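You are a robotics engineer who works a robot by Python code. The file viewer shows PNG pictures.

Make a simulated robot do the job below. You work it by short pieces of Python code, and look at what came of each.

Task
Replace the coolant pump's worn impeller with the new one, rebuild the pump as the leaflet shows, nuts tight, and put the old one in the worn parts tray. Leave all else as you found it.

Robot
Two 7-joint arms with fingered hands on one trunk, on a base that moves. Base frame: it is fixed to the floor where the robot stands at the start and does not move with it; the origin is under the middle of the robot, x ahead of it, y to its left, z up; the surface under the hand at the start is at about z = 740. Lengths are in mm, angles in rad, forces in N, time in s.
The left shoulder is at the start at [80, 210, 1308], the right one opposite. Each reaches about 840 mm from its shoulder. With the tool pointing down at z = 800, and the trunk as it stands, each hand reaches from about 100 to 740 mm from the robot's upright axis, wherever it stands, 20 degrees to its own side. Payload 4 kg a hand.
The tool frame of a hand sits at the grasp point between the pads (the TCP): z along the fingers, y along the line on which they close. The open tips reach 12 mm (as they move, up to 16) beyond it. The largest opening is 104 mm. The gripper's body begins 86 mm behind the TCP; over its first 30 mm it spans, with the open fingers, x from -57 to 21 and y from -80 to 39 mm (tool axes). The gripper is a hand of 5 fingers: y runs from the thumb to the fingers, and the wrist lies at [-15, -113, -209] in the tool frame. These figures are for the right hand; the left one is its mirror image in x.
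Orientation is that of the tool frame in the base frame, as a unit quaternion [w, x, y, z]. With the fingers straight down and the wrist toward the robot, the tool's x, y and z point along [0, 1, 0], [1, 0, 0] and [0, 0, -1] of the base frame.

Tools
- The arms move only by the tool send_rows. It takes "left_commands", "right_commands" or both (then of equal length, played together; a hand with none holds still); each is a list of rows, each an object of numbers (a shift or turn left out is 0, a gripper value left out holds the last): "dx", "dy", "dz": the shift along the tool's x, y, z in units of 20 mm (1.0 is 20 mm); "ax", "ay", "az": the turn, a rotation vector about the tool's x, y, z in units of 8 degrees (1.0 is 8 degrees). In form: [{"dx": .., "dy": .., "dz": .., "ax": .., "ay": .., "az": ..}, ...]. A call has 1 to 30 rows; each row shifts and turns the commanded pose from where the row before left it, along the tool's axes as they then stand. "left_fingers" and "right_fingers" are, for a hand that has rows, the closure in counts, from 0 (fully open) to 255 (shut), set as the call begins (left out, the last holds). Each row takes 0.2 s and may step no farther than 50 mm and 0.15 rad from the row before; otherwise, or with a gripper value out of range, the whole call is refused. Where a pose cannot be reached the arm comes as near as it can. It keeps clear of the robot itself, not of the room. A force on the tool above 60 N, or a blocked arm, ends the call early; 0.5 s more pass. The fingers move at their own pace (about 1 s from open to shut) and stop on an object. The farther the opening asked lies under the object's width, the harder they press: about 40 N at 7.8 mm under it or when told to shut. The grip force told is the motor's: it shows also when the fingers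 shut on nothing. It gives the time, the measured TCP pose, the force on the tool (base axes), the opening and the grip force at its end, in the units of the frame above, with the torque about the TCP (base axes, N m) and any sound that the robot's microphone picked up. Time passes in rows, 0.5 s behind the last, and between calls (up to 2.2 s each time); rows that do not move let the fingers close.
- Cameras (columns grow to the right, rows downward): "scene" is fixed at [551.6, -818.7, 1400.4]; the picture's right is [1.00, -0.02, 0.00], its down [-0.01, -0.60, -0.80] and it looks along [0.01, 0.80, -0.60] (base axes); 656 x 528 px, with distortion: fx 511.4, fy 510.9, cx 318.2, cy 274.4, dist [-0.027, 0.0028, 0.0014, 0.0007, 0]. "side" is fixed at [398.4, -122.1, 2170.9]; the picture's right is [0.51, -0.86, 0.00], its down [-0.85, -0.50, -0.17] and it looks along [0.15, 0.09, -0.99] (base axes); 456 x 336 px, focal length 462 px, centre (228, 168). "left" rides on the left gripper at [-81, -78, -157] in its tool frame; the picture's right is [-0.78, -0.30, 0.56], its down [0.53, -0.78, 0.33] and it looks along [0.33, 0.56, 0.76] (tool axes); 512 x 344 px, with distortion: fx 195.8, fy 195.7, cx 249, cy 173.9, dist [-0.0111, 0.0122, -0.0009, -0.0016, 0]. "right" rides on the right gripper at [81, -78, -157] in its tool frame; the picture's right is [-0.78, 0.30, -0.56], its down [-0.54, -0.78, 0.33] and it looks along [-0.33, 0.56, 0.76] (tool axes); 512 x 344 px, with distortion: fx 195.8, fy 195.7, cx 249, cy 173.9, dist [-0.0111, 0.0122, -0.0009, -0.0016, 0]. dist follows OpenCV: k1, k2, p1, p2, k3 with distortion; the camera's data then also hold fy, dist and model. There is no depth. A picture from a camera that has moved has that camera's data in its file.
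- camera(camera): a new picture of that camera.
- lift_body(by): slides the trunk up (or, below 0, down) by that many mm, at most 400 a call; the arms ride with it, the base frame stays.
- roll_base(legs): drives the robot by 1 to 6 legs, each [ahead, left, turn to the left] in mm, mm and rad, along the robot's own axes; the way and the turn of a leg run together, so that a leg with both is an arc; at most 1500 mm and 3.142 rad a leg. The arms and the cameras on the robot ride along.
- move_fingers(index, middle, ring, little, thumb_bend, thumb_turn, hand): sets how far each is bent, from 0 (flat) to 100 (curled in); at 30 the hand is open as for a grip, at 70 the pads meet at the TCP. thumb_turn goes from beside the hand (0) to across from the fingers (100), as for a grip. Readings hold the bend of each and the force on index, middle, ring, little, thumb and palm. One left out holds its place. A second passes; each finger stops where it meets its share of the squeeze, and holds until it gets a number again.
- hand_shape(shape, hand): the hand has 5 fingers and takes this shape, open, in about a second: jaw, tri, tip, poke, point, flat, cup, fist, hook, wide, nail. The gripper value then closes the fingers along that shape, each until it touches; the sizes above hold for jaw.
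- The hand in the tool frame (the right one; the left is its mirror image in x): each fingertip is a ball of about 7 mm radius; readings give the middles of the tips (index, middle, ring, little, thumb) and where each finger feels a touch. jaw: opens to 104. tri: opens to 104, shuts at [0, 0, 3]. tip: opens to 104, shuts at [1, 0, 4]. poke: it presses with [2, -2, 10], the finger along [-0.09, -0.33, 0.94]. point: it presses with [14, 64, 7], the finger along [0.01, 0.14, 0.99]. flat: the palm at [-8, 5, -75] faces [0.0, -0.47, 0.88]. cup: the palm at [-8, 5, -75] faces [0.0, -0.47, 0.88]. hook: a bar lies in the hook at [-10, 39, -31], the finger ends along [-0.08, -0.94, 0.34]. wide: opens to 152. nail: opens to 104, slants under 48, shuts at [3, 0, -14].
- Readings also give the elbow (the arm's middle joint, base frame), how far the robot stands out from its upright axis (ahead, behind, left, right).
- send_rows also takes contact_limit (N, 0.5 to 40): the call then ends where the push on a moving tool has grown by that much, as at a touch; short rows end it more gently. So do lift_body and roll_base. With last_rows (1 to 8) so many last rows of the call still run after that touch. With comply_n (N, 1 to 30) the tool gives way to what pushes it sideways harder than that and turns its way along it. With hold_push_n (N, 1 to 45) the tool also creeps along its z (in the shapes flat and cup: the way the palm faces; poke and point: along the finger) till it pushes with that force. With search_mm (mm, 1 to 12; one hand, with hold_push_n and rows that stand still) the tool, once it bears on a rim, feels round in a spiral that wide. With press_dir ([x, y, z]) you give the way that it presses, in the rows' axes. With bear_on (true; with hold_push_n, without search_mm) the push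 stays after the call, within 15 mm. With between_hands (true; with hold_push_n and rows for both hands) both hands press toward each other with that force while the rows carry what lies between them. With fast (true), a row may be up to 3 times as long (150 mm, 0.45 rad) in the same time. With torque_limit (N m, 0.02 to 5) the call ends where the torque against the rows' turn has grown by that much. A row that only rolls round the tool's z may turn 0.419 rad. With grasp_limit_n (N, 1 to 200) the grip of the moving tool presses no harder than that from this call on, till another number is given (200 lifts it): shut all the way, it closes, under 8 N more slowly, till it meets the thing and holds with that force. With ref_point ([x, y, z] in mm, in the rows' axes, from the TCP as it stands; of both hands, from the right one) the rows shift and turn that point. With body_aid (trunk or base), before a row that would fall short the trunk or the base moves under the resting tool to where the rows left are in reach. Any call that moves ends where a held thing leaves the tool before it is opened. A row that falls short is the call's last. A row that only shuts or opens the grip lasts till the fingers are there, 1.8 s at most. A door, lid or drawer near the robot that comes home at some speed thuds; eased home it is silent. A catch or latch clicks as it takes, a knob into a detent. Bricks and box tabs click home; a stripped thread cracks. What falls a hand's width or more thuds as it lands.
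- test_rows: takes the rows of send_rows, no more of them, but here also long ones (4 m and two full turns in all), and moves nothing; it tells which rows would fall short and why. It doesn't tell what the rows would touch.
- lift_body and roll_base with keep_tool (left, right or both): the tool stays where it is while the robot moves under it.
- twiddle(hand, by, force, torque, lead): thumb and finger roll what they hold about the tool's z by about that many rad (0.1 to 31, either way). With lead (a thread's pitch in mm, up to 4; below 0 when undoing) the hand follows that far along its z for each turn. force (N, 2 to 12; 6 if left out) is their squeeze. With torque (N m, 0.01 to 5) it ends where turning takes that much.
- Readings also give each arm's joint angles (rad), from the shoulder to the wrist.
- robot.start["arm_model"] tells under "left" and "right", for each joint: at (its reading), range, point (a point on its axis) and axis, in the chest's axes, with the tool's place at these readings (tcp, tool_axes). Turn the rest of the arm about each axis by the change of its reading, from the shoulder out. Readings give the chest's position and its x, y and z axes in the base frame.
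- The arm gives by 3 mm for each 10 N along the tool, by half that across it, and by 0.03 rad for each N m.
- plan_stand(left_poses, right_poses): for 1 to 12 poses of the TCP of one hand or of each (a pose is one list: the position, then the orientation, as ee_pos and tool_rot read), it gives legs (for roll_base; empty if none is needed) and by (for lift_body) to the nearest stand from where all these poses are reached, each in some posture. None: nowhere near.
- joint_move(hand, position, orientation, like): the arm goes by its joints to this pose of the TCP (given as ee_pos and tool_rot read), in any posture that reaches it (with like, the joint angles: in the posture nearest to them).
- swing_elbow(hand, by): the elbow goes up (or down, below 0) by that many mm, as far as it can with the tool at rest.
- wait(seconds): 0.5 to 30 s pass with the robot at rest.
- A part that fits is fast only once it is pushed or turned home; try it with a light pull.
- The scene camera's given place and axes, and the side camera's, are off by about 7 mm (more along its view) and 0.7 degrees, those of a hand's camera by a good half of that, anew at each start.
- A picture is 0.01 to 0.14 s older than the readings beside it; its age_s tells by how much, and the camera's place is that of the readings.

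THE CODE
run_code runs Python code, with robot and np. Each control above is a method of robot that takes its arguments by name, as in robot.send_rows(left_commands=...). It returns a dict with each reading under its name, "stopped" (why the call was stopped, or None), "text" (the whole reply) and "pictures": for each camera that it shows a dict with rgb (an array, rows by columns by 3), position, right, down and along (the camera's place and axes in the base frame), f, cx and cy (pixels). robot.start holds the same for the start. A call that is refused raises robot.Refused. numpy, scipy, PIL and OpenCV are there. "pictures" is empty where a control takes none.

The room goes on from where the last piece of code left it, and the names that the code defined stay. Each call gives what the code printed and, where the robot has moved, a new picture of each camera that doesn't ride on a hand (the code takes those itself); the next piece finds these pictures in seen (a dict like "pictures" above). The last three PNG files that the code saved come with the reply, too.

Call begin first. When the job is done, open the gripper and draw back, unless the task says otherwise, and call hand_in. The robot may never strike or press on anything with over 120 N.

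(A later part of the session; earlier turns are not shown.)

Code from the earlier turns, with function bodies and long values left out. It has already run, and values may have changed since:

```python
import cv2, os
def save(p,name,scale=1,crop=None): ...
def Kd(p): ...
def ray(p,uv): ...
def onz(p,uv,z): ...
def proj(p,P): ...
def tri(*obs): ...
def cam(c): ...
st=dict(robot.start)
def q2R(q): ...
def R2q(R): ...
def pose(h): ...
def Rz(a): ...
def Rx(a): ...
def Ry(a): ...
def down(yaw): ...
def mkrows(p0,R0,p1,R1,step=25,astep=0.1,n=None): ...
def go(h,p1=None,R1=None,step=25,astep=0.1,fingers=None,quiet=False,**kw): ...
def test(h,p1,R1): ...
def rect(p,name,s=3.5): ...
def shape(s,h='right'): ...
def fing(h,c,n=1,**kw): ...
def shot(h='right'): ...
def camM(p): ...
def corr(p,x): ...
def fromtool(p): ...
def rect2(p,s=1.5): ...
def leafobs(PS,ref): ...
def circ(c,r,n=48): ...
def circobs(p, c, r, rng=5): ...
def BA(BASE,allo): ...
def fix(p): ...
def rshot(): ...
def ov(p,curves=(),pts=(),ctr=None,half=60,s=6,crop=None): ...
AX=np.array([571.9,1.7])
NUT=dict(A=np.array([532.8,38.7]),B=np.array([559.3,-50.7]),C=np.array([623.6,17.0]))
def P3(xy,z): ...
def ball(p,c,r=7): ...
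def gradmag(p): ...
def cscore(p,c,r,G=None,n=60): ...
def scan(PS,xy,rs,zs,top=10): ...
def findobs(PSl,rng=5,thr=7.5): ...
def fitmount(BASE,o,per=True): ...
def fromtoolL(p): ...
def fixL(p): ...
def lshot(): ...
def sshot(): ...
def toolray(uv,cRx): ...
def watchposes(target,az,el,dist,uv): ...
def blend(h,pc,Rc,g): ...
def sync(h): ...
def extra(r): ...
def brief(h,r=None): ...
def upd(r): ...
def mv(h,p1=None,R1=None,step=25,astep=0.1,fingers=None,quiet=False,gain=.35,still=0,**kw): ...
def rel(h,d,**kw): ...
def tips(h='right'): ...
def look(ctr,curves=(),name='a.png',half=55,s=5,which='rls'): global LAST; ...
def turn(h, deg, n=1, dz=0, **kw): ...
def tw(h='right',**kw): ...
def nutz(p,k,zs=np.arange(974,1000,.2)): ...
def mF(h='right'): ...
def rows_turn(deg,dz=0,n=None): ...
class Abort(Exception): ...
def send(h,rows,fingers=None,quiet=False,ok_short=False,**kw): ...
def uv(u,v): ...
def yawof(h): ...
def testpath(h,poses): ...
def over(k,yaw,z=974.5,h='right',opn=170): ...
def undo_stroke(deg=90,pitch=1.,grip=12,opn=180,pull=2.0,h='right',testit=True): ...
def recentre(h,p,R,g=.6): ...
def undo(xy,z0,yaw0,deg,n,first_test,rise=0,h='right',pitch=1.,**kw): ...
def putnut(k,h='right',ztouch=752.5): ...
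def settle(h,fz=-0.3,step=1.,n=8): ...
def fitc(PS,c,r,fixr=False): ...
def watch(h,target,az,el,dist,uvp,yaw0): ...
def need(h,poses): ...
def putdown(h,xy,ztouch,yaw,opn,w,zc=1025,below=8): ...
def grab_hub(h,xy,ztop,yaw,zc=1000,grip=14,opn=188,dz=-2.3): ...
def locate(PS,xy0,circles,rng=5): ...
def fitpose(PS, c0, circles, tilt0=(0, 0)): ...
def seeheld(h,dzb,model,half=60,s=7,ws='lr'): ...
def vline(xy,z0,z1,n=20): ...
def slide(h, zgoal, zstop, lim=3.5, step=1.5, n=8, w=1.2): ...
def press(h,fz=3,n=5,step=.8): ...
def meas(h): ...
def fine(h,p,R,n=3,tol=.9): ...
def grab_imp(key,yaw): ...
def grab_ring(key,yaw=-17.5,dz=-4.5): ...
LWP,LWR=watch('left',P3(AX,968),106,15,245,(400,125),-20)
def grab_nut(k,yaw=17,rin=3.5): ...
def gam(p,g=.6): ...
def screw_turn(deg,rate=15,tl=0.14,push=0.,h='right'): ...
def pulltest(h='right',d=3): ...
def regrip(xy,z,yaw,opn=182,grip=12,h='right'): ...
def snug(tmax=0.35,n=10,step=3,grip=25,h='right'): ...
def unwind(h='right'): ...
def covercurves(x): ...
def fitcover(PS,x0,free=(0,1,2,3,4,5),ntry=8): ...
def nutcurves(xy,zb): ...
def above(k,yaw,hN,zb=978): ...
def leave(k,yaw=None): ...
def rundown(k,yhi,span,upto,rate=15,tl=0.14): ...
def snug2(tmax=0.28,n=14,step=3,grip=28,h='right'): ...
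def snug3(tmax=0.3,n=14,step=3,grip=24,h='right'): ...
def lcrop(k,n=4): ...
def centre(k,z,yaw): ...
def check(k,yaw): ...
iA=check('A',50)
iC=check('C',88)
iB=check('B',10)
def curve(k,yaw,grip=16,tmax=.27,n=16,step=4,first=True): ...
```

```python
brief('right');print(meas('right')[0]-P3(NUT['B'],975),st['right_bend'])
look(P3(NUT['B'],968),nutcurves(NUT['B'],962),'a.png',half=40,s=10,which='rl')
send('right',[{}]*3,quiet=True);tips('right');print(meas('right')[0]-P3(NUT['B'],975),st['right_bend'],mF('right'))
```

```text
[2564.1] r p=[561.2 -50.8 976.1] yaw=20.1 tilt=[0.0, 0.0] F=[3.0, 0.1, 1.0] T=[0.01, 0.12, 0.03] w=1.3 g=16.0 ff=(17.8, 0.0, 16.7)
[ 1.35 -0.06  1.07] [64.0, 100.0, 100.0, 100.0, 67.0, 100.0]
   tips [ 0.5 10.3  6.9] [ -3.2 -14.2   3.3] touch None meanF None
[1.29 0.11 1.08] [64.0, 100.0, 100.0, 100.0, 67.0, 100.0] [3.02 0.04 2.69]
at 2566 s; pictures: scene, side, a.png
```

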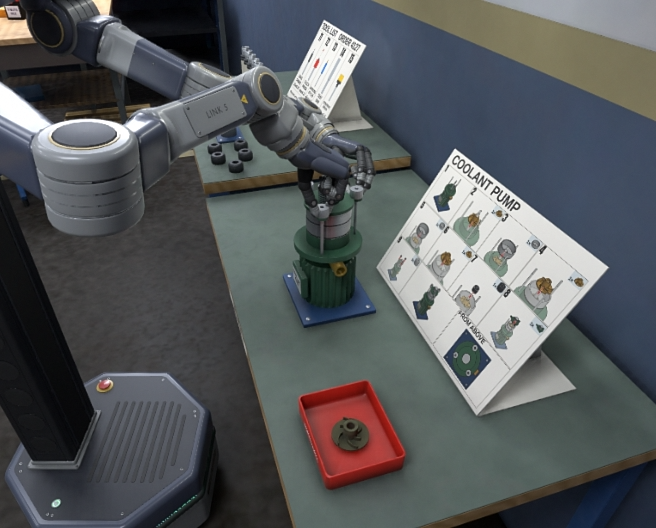

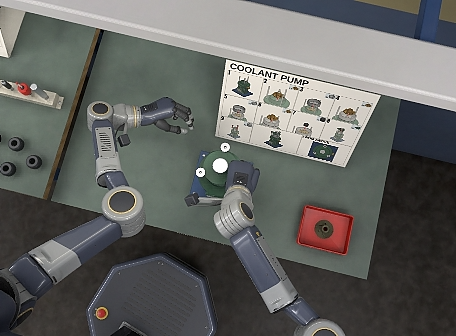

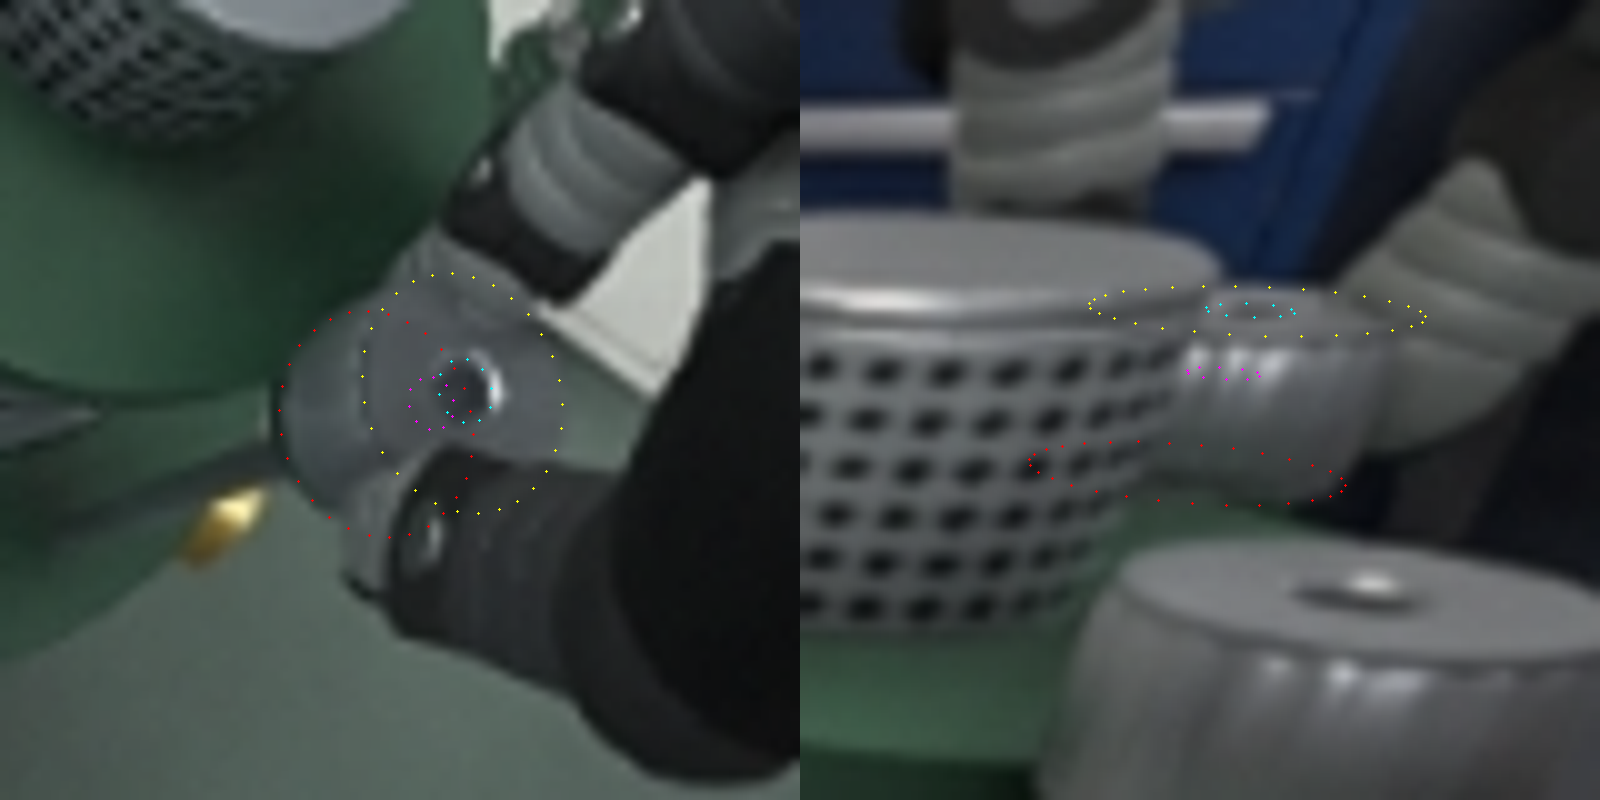

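```python
send('right',[{}]*5,fingers=180,quiet=True);sync('right');tips('right')
def curve(k,yaw,grip=12,tmax=.22,n=14,step=4,first=True,z=974.8,grip2=None):
    h='right'
    if first: over(k,yaw,z=975.3,opn=182)
    else: mv(h,P3(NUT[k],z),down(yaw),quiet=True)
    centre(k,z,yaw)
    send(h,[{}]*6,fingers=255,grasp_limit_n=grip,quiet=True);tips(h)
    T=[]
    if st['right_width']<13: print('narrow');n=0
    for i in range(n):
        if i==2 and grip2: send(h,rows_turn(step,0,1)+[{}],fingers=255,grasp_limit_n=grip2,quiet=True)
        else: send(h,rows_turn(step,0,1)+[{}],quiet=True)
        pm,Rm=meas(h);e=Rm.T@(pm-P3(NUT[k],975))
        th=st[h+'_fingertips'][4];ix=st[h+'_fingertips'][0];T.append(st[h+'_torque'][2])
        print(f"   yaw {np.degrees(np.arctan2(Rm[1,1],Rm[0,1])):.1f} T={T[-1]} off={e[:2].round(1)} thumb={th[:2]} index={ix[:2]} F={st[h+'_wrist_force']} w={st[h+'_width']} g={st[h+'_grip_force']}")
        if len(T)>1 and (T[-1]+T[-2])/2>=tmax: print('tight');break
        if abs(th[0])>6 or st[h+'_width']<12.5 or abs(e[0])>3.5: print('sliding');break
    send(h,[{}]*5,fingers=180,quiet=True);sync(h)
curve('B',10,first=False)
```

```text
tips [-0.6 23.1  3.5] [ -0.2 -24.6   3.4] touch None meanF None
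  err [ 0.19  0.01 -0.23]
   tips [ 0.8 16.   3.8] [  1.3 -17.5   2.9] touch [[-0.7, 12.3, 3.9], None, None, None, [-0.9, -12.5, 2.6]] meanF None
   yaw 5.7 T=0.02 off=[ 0.1 -0.4] thumb=[1.5, -16.6] index=[0.8, 16.0] F=[-0.2, 1.5, 1.3] w=17.8 g=8.5
   yaw 1.9 T=0.05 off=[ 0.2 -0.2] thumb=[0.1, -16.5] index=[-0.1, 15.9] F=[0.2, 1.1, 2.4] w=17.9 g=10.1
   yaw -2.0 T=0.04 off=[-0.5 -0.4] thumb=[0.1, -16.5] index=[1.1, 16.9] F=[-0.4, 1.7, 1.1] w=20.3 g=5.6
   yaw -6.0 T=0.02 off=[ 0. -0.] thumb=[0.1, -16.5] index=[1.1, 16.9] F=[-1.2, -0.1, 0.2] w=20.4 g=5.0
   yaw -9.9 T=0.04 off=[-0.6  0.1] thumb=[0.1, -16.5] index=[0.7, 16.3] F=[-0.4, 0.7, 0.5] w=18.8 g=9.5
   yaw -14.2 T=0.09 off=[-0.9 -0.3] thumb=[-0.5, -15.4] index=[1.2, 15.0] F=[-0.5, -0.5, 0.7] w=18.6 g=12.8
   yaw -17.9 T=0.1 off=[-0.8 -0.9] thumb=[-2.0, -16.1] index=[1.2, 15.0] F=[2.2, -0.2, 1.6] w=19.0 g=12.3
   yaw -21.8 T=0.2 off=[-0.8 -0.9] thumb=[-2.6, -16.2] index=[1.2, 15.0] F=[-0.1, 0.5, 1.6] w=18.6 g=11.6
   yaw -25.9 T=0.22 off=[-0.4 -0.8] thumb=[-2.3, -15.7] index=[1.2, 15.0] F=[2.5, -0.3, 2.6] w=19.0 g=11.7
   yaw -29.9 T=0.27 off=[-0.5 -0.3] thumb=[-3.0, -16.4] index=[0.7, 15.7] F=[2.2, -0.4, 1.7] w=19.2 g=12.3
tight
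at 2582 s; pictures: scene, side
```

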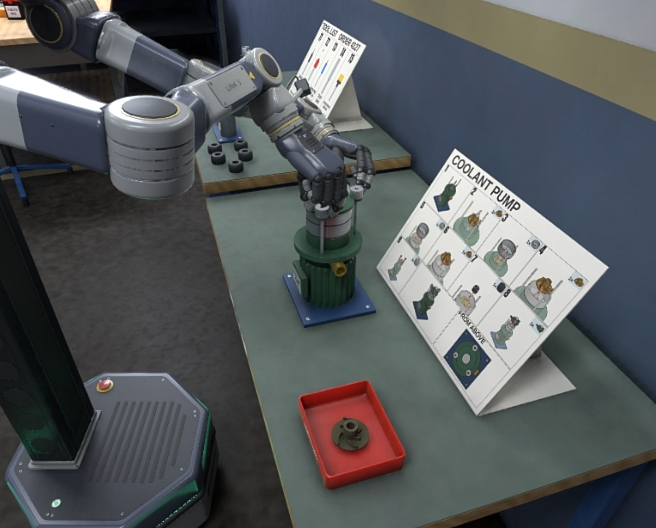

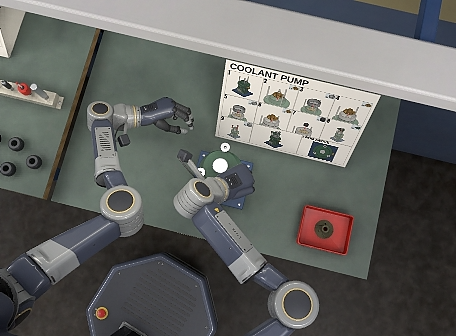

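```python
def curve(k,yaw,grip=12,tmax=.24,n=12,step=4,first=True,z=974.8):
    h='right'
    if first: over(k,yaw,z=975.3,opn=182)
    else: mv(h,P3(NUT[k],z),down(yaw),quiet=True)
    centre(k,z,yaw)
    send(h,[{}]*14,fingers=255,grasp_limit_n=grip,quiet=True);tips(h);print('   T0',st[h+'_torque'][2],st[h+'_width'],st[h+'_grip_force'])
    T=[]
    if st['right_width']<13: print('narrow');n=0
    for i in range(n):
        send(h,rows_turn(step,0,1)+[{}],quiet=True)
        pm,Rm=meas(h);e=Rm.T@(pm-P3(NUT[k],975))
        th=st[h+'_fingertips'][4];ix=st[h+'_fingertips'][0];T.append(st[h+'_torque'][2])
        print(f"   yaw {np.degrees(np.arctan2(Rm[1,1],Rm[0,1])):.1f} T={T[-1]} off={e[:2].round(1)} thumb={th[:2]} index={ix[:2]} F={st[h+'_wrist_force']} w={st[h+'_width']} g={st[h+'_grip_force']}")
        if len(T)>1 and (T[-1]+T[-2])/2>=tmax: print('tight');break
        if abs(th[0])>6 or st[h+'_width']<12.5 or abs(e[0])>3.5: print('sliding');break
    send(h,[{}]*5,fingers=180,quiet=True);sync(h)
curve('B',-5,first=False)
```

```text
err [ 0.61 -0.44 -0.  ]
   tips [-0.5 15.9  4.1] [ -0.6 -15.7   3.5] touch [[1.2, 12.3, 4.7], None, None, None, [0.1, -11.3, 3.0]] meanF None
   T0 0.01 18.8 11.9
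   yaw -8.6 T=-0.03 off=[ 0.9 -0.2] thumb=[-1.9, -15.9] index=[-0.5, 15.9] F=[-1.1, 0.6, -2.0] w=18.1 g=11.5
   yaw -12.5 T=0.05 off=[ 0.8 -0.2] thumb=[-1.5, -16.3] index=[-0.5, 15.9] F=[-1.7, 1.0, -0.3] w=17.9 g=12.4
   yaw -16.9 T=0.07 off=[ 1.9 -0.6] thumb=[-3.5, -16.3] index=[-0.5, 15.9] F=[0.3, 1.8, 0.6] w=17.6 g=11.5
   yaw -20.7 T=0.15 off=[ 1.8 -0.3] thumb=[-3.5, -16.3] index=[0.0, 15.1] F=[1.9, 2.7, 0.1] w=17.6 g=11.9
   yaw -24.7 T=0.18 off=[ 1.7 -0.8] thumb=[-3.5, -16.3] index=[0.0, 15.1] F=[2.5, 1.8, 0.0] w=17.9 g=11.5
   yaw -28.8 T=0.22 off=[ 0.9 -0.5] thumb=[-3.2, -16.1] index=[0.9, 14.8] F=[2.2, 0.4, 0.6] w=18.7 g=12.2
   yaw -32.3 T=0.28 off=[ 1.3 -1.2] thumb=[-3.4, -15.9] index=[1.1, 16.1] F=[2.4, 1.0, 0.2] w=18.8 g=11.2
tight
at 2595 s; pictures: scene, side
```

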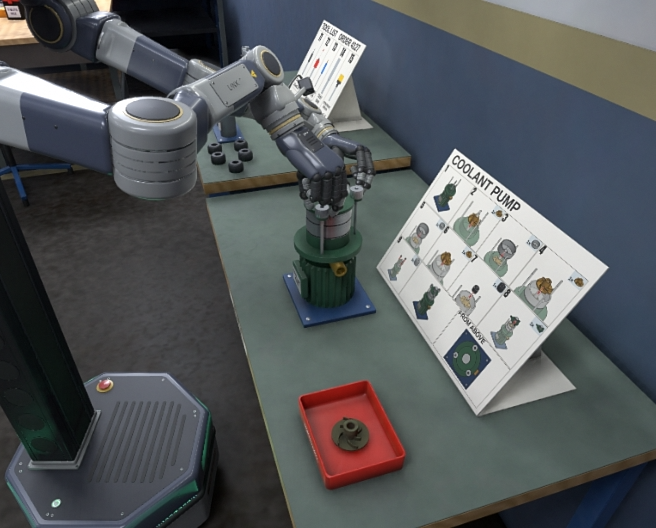

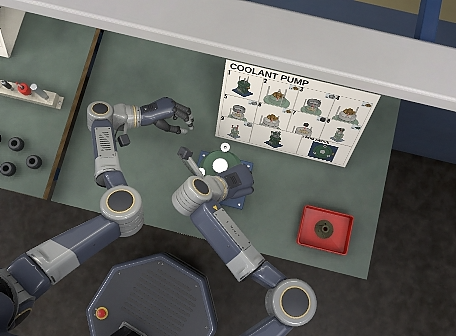

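```python
recentre('right',P3(NUT['B'],976),down(yawof('right')))
leave('B')
curve('C',98,n=10)
recentre('right',P3(NUT['C'],976),down(yawof('right')))
leave('C')
curve('A',65)
recentre('right',P3(NUT['A'],976),down(yawof('right')))
leave('A')
```

```text
[2607.3] r p=[624.9  17.4 974.5] yaw=97.9 tilt=[0.002, 0.0] F=[0.6, 0.6, 1.0] T=[0.04, -0.02, 0.03] w=30.2 g=0.0 ff=(0.0, 0.1, 0.0)
  err [0.29 0.28 0.83]
   tips [ 0.3 15.1  3.2] [ -0.3 -16.6   3.2] touch [[0.5, 11.0, 4.4], None, None, None, [0.7, -12.3, 2.3]] meanF None
   T0 0.02 16.9 11.8
   yaw 94.0 T=0.05 off=[ 1.4 -1. ] thumb=[-1.2, -18.0] index=[1.0, 15.5] F=[1.2, 0.1, 0.7] w=17.1 g=11.5
   yaw 90.2 T=0.07 off=[1.2 0.5] thumb=[-1.2, -18.0] index=[1.5, 14.0] F=[0.6, -0.3, -0.1] w=17.1 g=11.5
   yaw 85.9 T=0.0 off=[3.6 1.2] thumb=[2.0, -15.9] index=[0.0, 14.3] F=[-3.0, 1.0, -0.1] w=17.8 g=11.4
sliding
[2625.1] r p=[534.   38.5 974.9] yaw=64.9 tilt=[0.003, 0.003] F=[0.5, 0.3, 0.7] T=[0.03, 0.01, -0.01] w=28.0 g=0.0 ff=(0.0, 0.1, 0.0)
  err [-0.08  0.01 -0.44]
   tips [ 0.7 15.8  3.6] [  0.9 -17.2   2.3] touch [[2.4, 12.1, 4.0], None, None, None, [0.5, -11.9, 2.2]] meanF None
   T0 -0.07 17.7 11.5
   yaw 61.4 T=0.0 off=[-0. -0.] thumb=[1.1, -16.9] index=[0.7, 15.8] F=[1.8, -1.2, 0.6] w=17.6 g=12.3
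   yaw 57.3 T=0.0 off=[0.2 0. ] thumb=[-1.2, -16.1] index=[0.9, 15.9] F=[0.2, 0.0, 0.1] w=17.6 g=12.4
   yaw 53.1 T=0.03 off=[0.  0.6] thumb=[-1.1, -16.8] index=[0.9, 15.9] F=[-0.8, -0.2, -0.1] w=17.5 g=12.0
   yaw 49.4 T=0.08 off=[-0.6  0.3] thumb=[-1.1, -16.8] index=[2.5, 14.5] F=[-0.7, -0.4, 0.0] w=16.8 g=12.1
   yaw 45.3 T=0.12 off=[-0.4  0.1] thumb=[-1.6, -16.0] index=[2.5, 14.5] F=[-0.3, -0.3, -0.6] w=17.0 g=11.8
   yaw 41.7 T=0.2 off=[-0.2 -0.2] thumb=[-0.8, -17.1] index=[0.6, 13.8] F=[-0.7, -0.2, 0.2] w=15.9 g=11.8
   yaw 37.4 T=0.25 off=[ 0.6 -0.1] thumb=[-1.0, -15.5] index=[0.6, 13.8] F=[-1.1, 0.6, 0.9] w=15.9 g=12.1
   yaw 33.7 T=0.23 off=[0.1 0.7] thumb=[-2.3, -16.4] index=[0.6, 13.8] F=[0.0, -0.4, 0.1] w=15.9 g=12.5
tight
at 2641 s; pictures: scene, side
```

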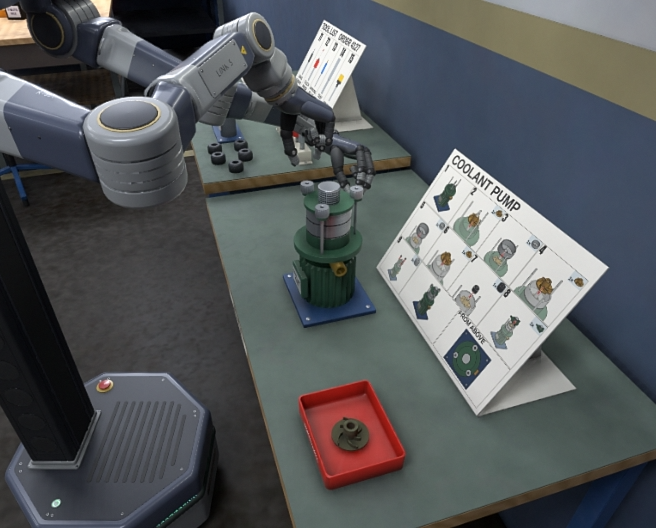

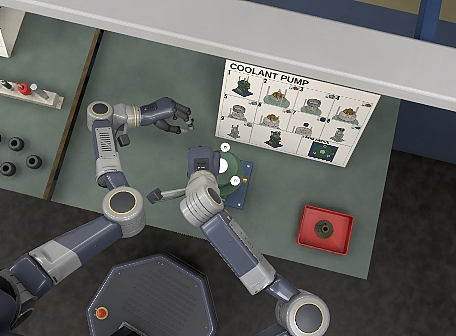

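```python
curve('C',90,n=9)
recentre('right',P3(NUT['C'],976),down(yawof('right')))
leave('C')
```

```text
[2645.8] r p=[623.5  15.5 977.1] yaw=90.2 tilt=[0.0, -0.01] F=[-0.3, -0.5, -0.4] T=[-0.04, 0.02, -0.02] w=29.5 g=0.0 ff=(0.0, 0.0, 0.0)
  err [ 0.33 -0.81 -0.55]
   tips [-0.7 15.4  3.9] [  0.2 -17.6   3.1] touch [[-1.0, 10.5, 4.1], None, None, None, [1.2, -13.5, 2.9]] meanF None
   T0 -0.01 20.0 11.7
   yaw 86.3 T=0.03 off=[0.6 0.9] thumb=[0.3, -19.1] index=[0.9, 16.0] F=[1.5, -1.0, -1.0] w=20.4 g=5.4
   yaw 82.0 T=0.0 off=[0.  0.5] thumb=[-0.2, -18.3] index=[0.0, 16.1] F=[3.3, -1.7, 0.8] w=19.6 g=10.3
   yaw 77.9 T=-0.02 off=[0.2 0.1] thumb=[0.2, -16.9] index=[0.1, 15.9] F=[2.3, -1.1, -0.2] w=20.0 g=11.9
   yaw 74.1 T=0.04 off=[ 0.7 -0.1] thumb=[-0.6, -16.8] index=[0.1, 15.9] F=[1.3, 0.5, -0.5] w=20.0 g=12.3
   yaw 70.3 T=0.1 off=[0.4 0. ] thumb=[-2.0, -16.9] index=[0.4, 15.0] F=[0.0, -0.7, -0.6] w=19.8 g=12.1
   yaw 66.3 T=0.09 off=[0.5 0.8] thumb=[-1.8, -17.2] index=[0.4, 15.0] F=[0.4, -1.8, 0.2] w=19.9 g=12.2
   yaw 62.1 T=0.08 off=[0.6 0.2] thumb=[-2.0, -17.1] index=[0.3, 14.5] F=[0.5, -0.7, -0.5] w=19.4 g=11.6
   yaw 58.6 T=0.14 off=[0.6 0.1] thumb=[-2.0, -17.1] index=[0.3, 14.5] F=[-0.7, -0.9, 0.2] w=19.3 g=11.8
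   yaw 54.4 T=0.17 off=[0.4 0.1] thumb=[-1.0, -17.5] index=[0.3, 14.5] F=[0.1, 0.2, 0.1] w=19.3 g=12.0
at 2662 s; pictures: scene, side
```

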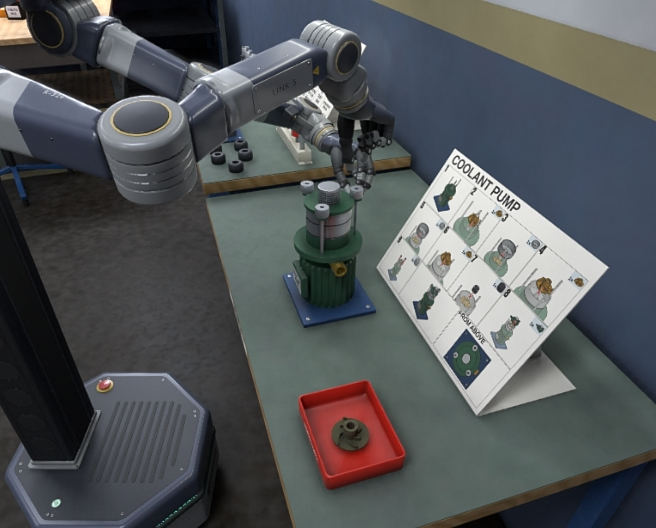

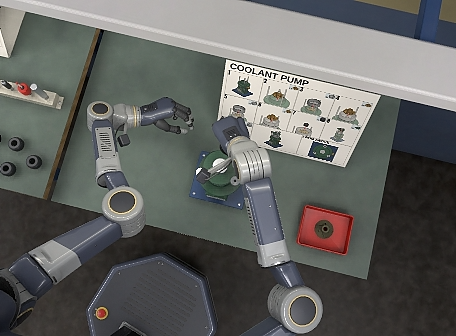

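```python
curve('C',100,n=11,grip=14)
recentre('right',P3(NUT['C'],976),down(yawof('right')))
leave('C')
```

```text
[2667.0] r p=[622.   16.5 974.7] yaw=99.9 tilt=[-0.004, 0.002] F=[-0.3, 0.4, -0.1] T=[0.03, -0.01, 0.03] w=28.3 g=0.1 ff=(0.0, 0.0, 0.0)
  err [0.25 0.03 1.14]
   tips [-0.5 15.1  4.3] [ -0.6 -17.2   2.9] touch [[-1.0, 11.1, 4.4], None, None, None, [0.9, -12.8, 3.2]] meanF None
   T0 0.02 16.2 13.8
   yaw 96.3 T=0.08 off=[ 0.2 -0.4] thumb=[-1.0, -16.4] index=[-0.5, 15.1] F=[-0.6, 1.4, -0.4] w=16.0 g=14.5
   yaw 92.1 T=0.12 off=[ 1.7 -0.3] thumb=[-1.3, -16.6] index=[-0.5, 15.1] F=[-0.4, 2.9, 0.3] w=15.6 g=13.9
   yaw 88.2 T=0.18 off=[ 2.5 -0. ] thumb=[-2.9, -16.5] index=[-0.5, 15.1] F=[-2.1, 1.3, -0.7] w=15.4 g=14.2
   yaw 84.3 T=0.1 off=[3.3 0.3] thumb=[1.6, -15.9] index=[0.3, 13.9] F=[-2.0, 1.8, 0.0] w=16.9 g=14.1
   yaw 80.2 T=0.13 off=[ 3.4 -0.3] thumb=[1.6, -15.9] index=[0.3, 13.9] F=[-5.1, 3.9, 0.7] w=17.0 g=13.9
   yaw 76.4 T=0.17 off=[ 4.  -0.1] thumb=[0.8, -15.8] index=[0.3, 13.9] F=[-5.8, 1.9, 0.3] w=17.1 g=13.9
sliding
at 2682 s; pictures: scene, side
```

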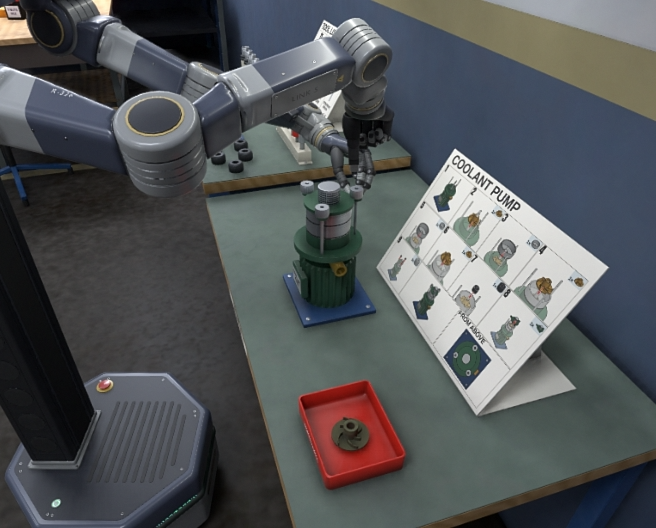

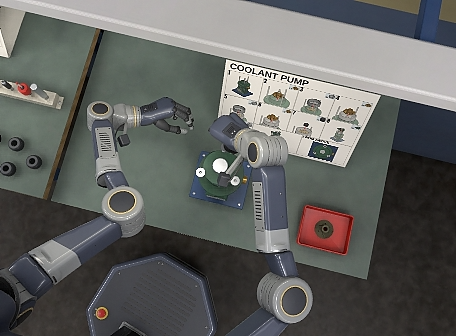

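```python
curve('C',86,n=8,grip=14)
recentre('right',P3(NUT['C'],976),down(yawof('right')))
leave('C')
```

```text
[2685.0] r p=[623.7  17.2 974.5] yaw=86.0 tilt=[-0.004, -0.004] F=[0.6, 0.3, -0.6] T=[0.01, -0.01, -0.03] w=30.0 g=0.1 ff=(0.0, 0.0, 0.0)
  err [-0.21 -0.74  0.42]
   tips [ 0.7 15.4  3.9] [  0.9 -17.1   2.3] touch [[-0.4, 12.0, 4.2], None, None, None, [-1.3, -11.6, 2.7]] meanF None
   T0 0.0 19.0 14.5
   yaw 82.2 T=0.0 off=[ 0.3 -0.3] thumb=[0.3, -17.0] index=[0.7, 15.4] F=[-3.0, -1.2, 0.0] w=18.8 g=14.1
   yaw 78.3 T=-0.01 off=[ 0.4 -0.7] thumb=[0.3, -17.0] index=[0.7, 15.4] F=[-1.8, -0.7, 0.2] w=18.9 g=14.3
   yaw 74.3 T=0.05 off=[ 0.3 -0.2] thumb=[-1.0, -17.0] index=[0.0, 15.3] F=[-2.2, -1.3, -0.3] w=18.7 g=14.4
   yaw 70.6 T=0.05 off=[-0.6  0.5] thumb=[-1.0, -17.0] index=[0.3, 15.1] F=[-0.8, -0.7, -1.1] w=18.1 g=12.2
   yaw 66.4 T=0.07 off=[ 0.1 -1.1] thumb=[-0.2, -16.1] index=[0.0, 15.6] F=[2.0, -0.7, -0.2] w=18.0 g=14.3
   yaw 62.3 T=0.1 off=[ 0.  -0.9] thumb=[-0.2, -16.1] index=[1.3, 15.5] F=[-0.5, -1.0, 0.7] w=16.2 g=13.8
   yaw 58.8 T=0.17 off=[-0.2 -0.3] thumb=[-2.0, -15.6] index=[1.3, 15.5] F=[0.2, -1.7, 0.0] w=16.6 g=14.2
   yaw 54.5 T=0.18 off=[0.8 0.2] thumb=[-2.9, -15.6] index=[1.3, 15.5] F=[-1.2, -0.2, -0.3] w=16.6 g=14.0
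at 2699 s; pictures: scene, side
```

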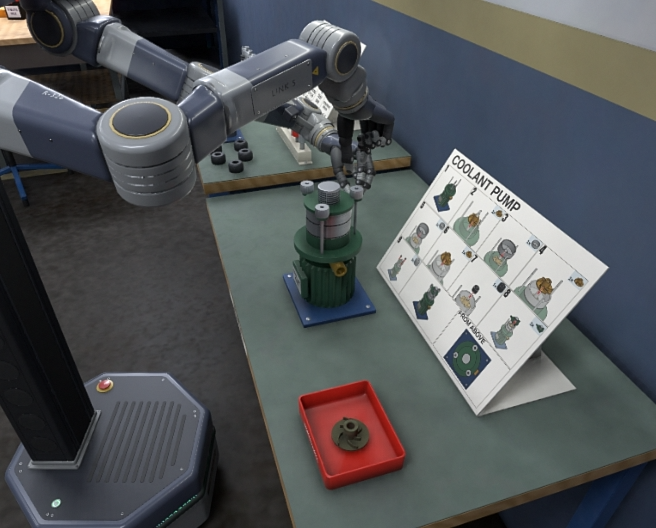

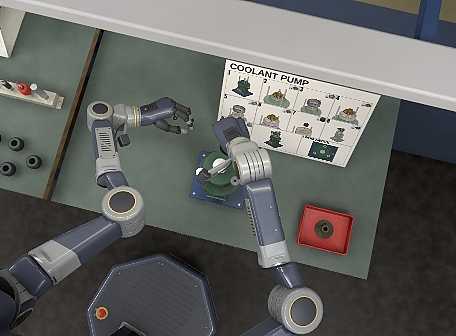

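```python
mv('right',P3([560,-40],1060),down(30),quiet=True)
p=rshot();pl=lshot()
for k in 'ABC': print(k,nutz(p,k),nutz(pl,k))
cur=[circ(P3(AX,962),46,60),circ(P3(AX,991),19.5,40)]+[circ(P3(NUT[k],978.2),11.9,24) for k in 'ABC']
look(P3(AX,955),cur,'a.png',half=88,s=5,which='rl')
print(testpath('left',[(LWP+[0,10,50],LWR),(np.array([620,180,1000.]),down(-15)),(np.array([430,260,1060.]),down(-15))]))
print(testpath('right',[(np.array([430,-260,1060.]),down(15))]))
```

```text
A (np.float64(976.6), np.float64(10.3)) (np.float64(978.2), np.float64(6.6))
B (np.float64(976.2), np.float64(8.5)) (np.float64(978.2), np.float64(5.6))
C (np.float64(976.4), np.float64(5.2)) (np.float64(978.4), np.float64(6.6))
every row is in reach
every row is in reach
at 2701 s; pictures: scene, side, a.png
```

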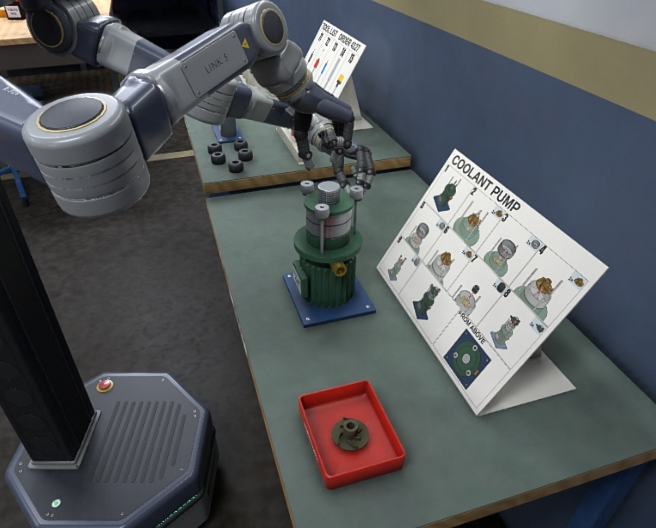

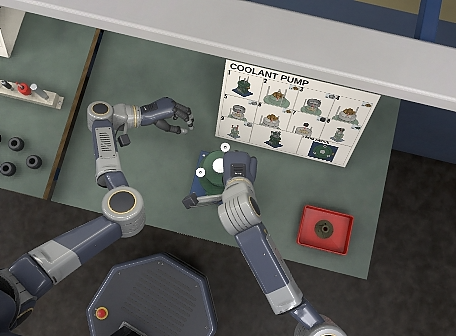

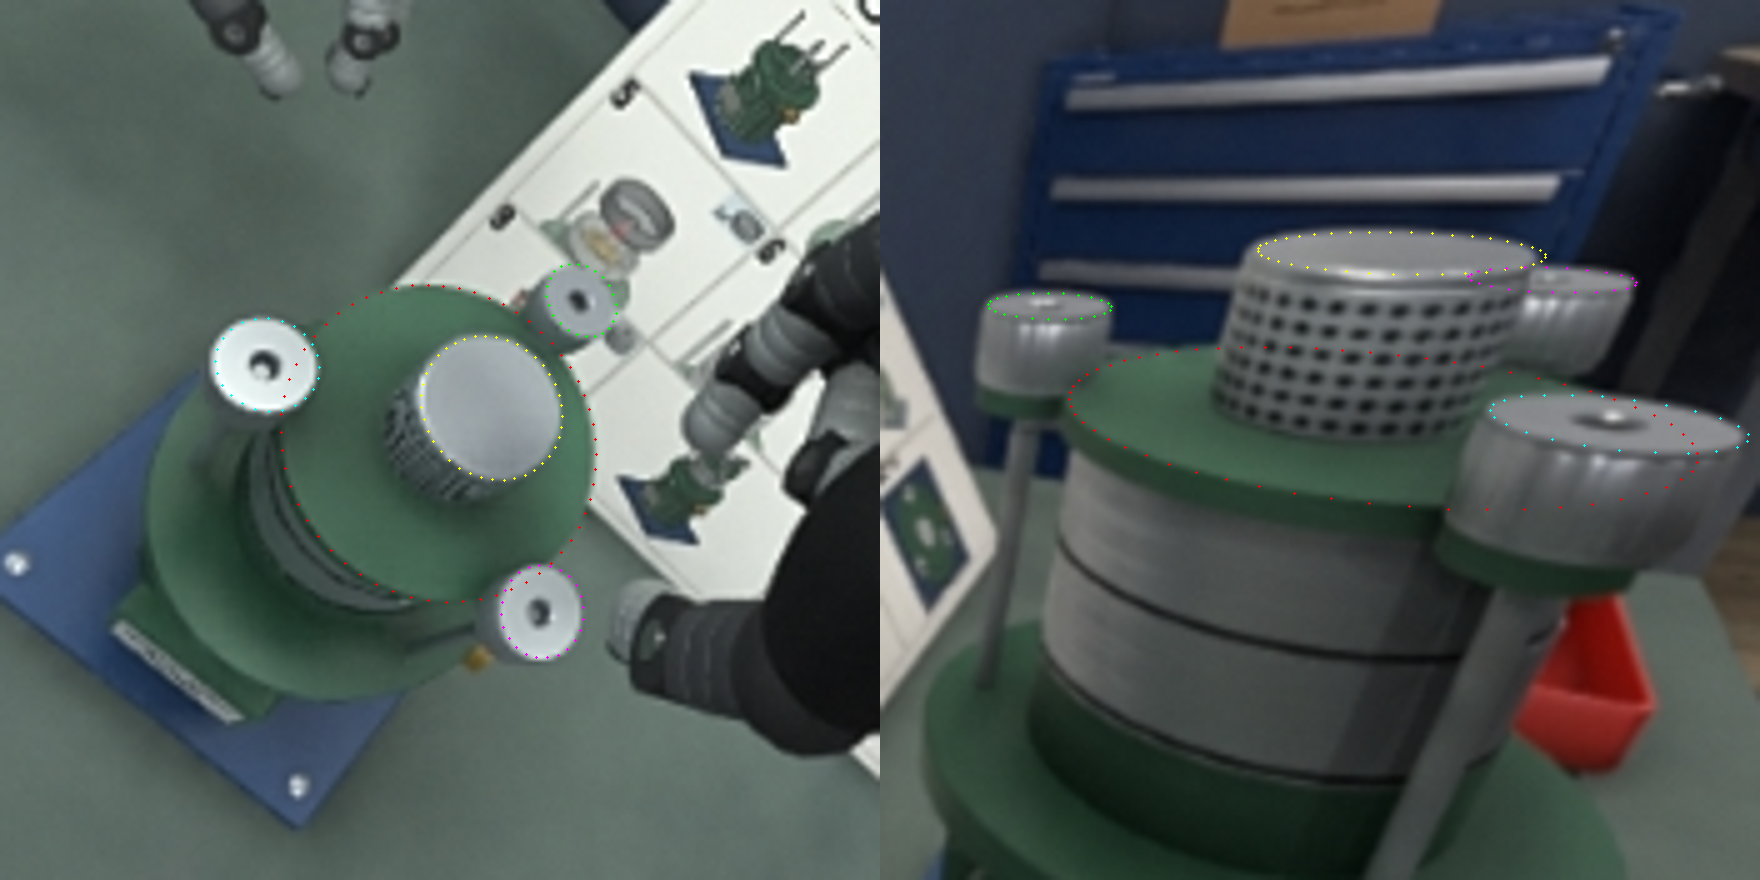

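```python
mv('right',[430,-260,1060],down(15),quiet=True)
sync('left')
mv('left',LWP+[0,10,50],LWR,step=12,quiet=True)
mv('left',[620,180,1000],down(-15),quiet=True)
mv('left',[430,260,1060],down(-15),quiet=True)
shape('jaw','right');shape('jaw','left')
send('right',[{}]*5,fingers=0,grasp_limit_n=200,quiet=True);send('left',[{}]*5,fingers=0,quiet=True)
brief('right');brief('left')
a=robot.start['pictures']['scene']['rgb'];b=robot.camera(camera='scene')['pictures']['scene']['rgb']
save(cv2.resize(np.hstack([a[:,150:640],b[:,150:640]]),None,fx=1.75,fy=1.75,interpolation=cv2.INTER_CUBIC),'a.png')
a=robot.start['pictures']['side']['rgb'];b=robot.camera(camera='side')['pictures']['side']['rgb']
save(cv2.resize(np.hstack([a,b]),None,fx=1.9,fy=1.9,interpolation=cv2.INTER_CUBIC),'b.png')
```

```text
[2714.4] r p=[ 429.5 -261.7 1060.8] yaw=15.1 tilt=[-0.003, -0.0] F=[0.2, 0.4, -0.6] T=[0.02, 0.01, 0.01] w=103.4 g=0.0 ff=(0.0, 0.0, 0.0)
[2714.4] l p=[ 429.9  260.4 1058.8] yaw=-15.0 tilt=[-0.004, 0.002] F=[-0.9, -0.7, -0.4] T=[0.01, 0.01, 0.0] w=99.0 g=0.0 ff=(0.0, 0.1, 0.1)
at 2714 s; pictures: scene, side, a.png, b.png
```

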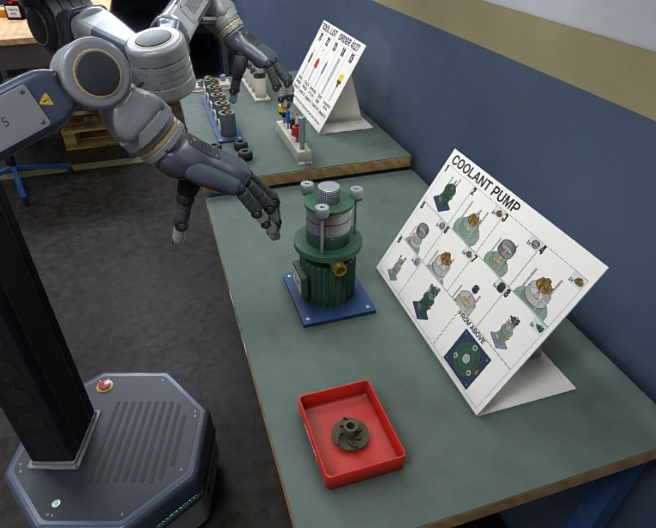

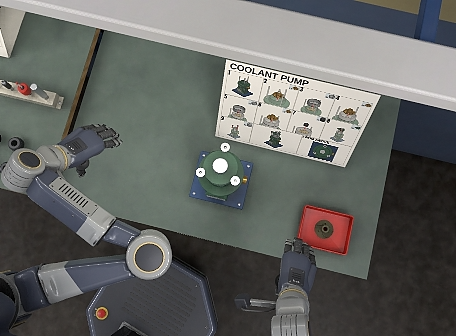

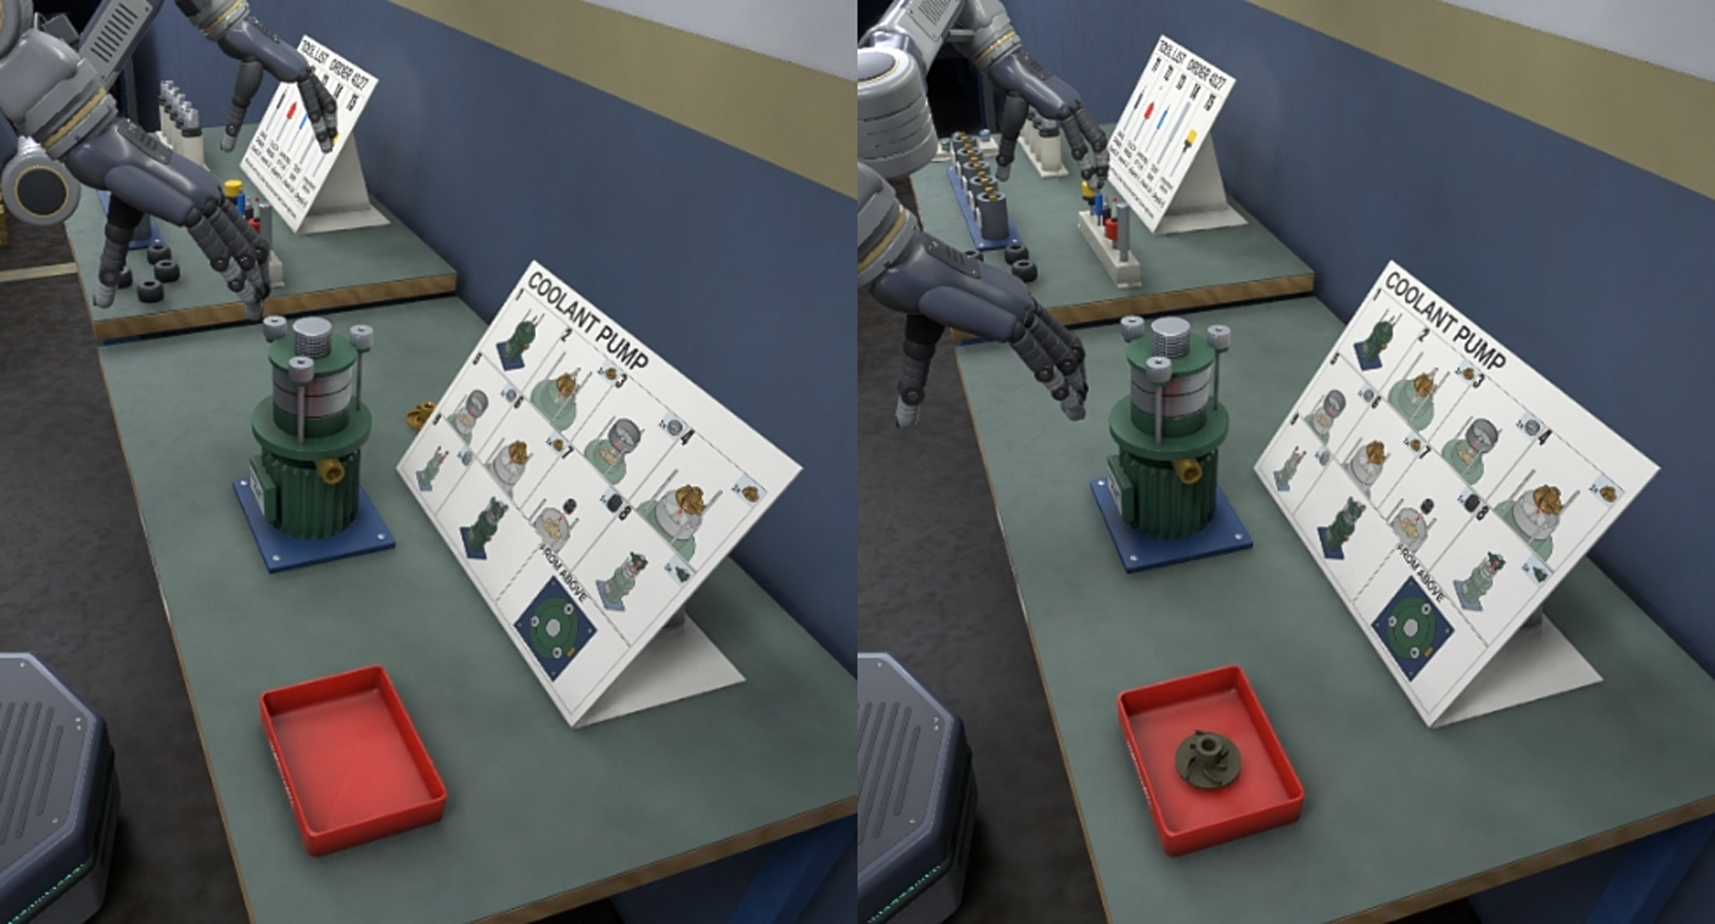

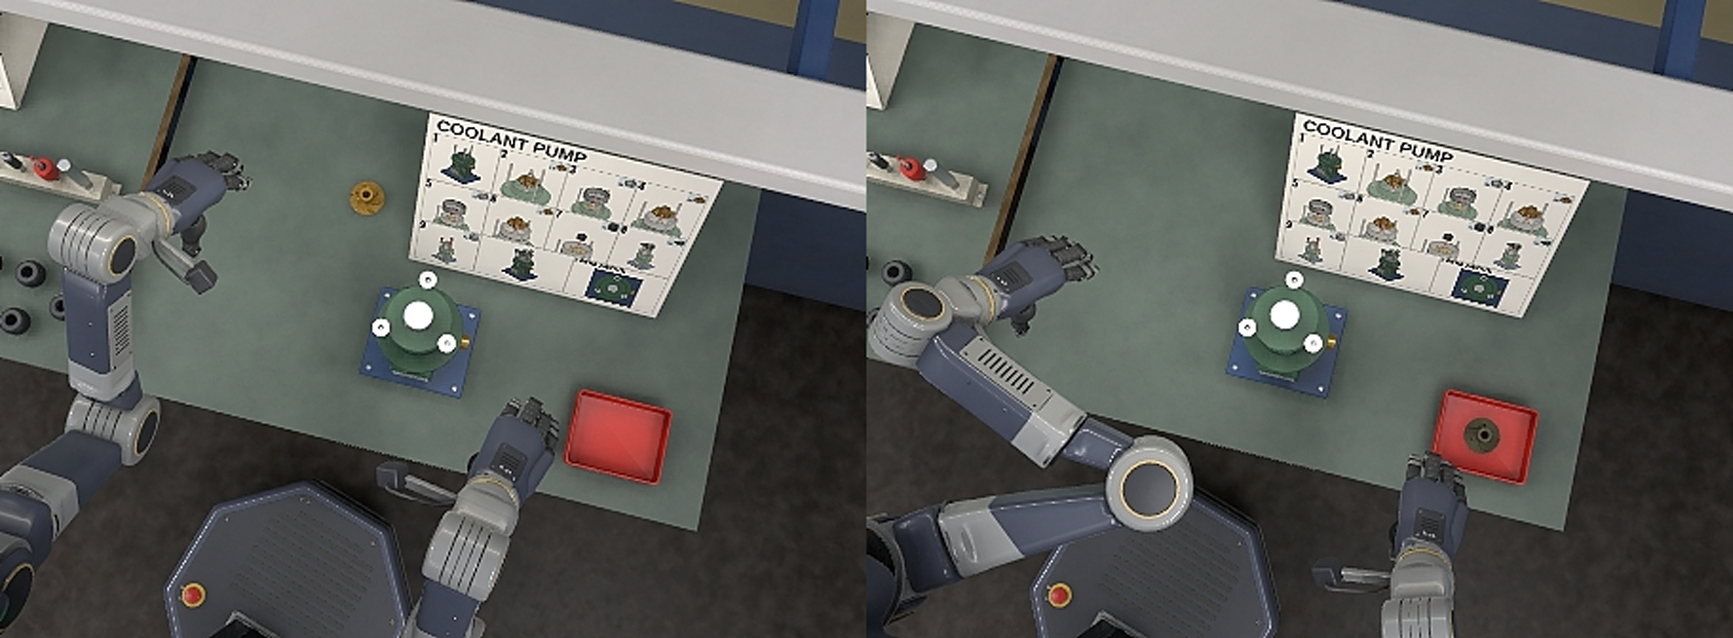

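Request:
hand_in()

```text
Handed in.
```

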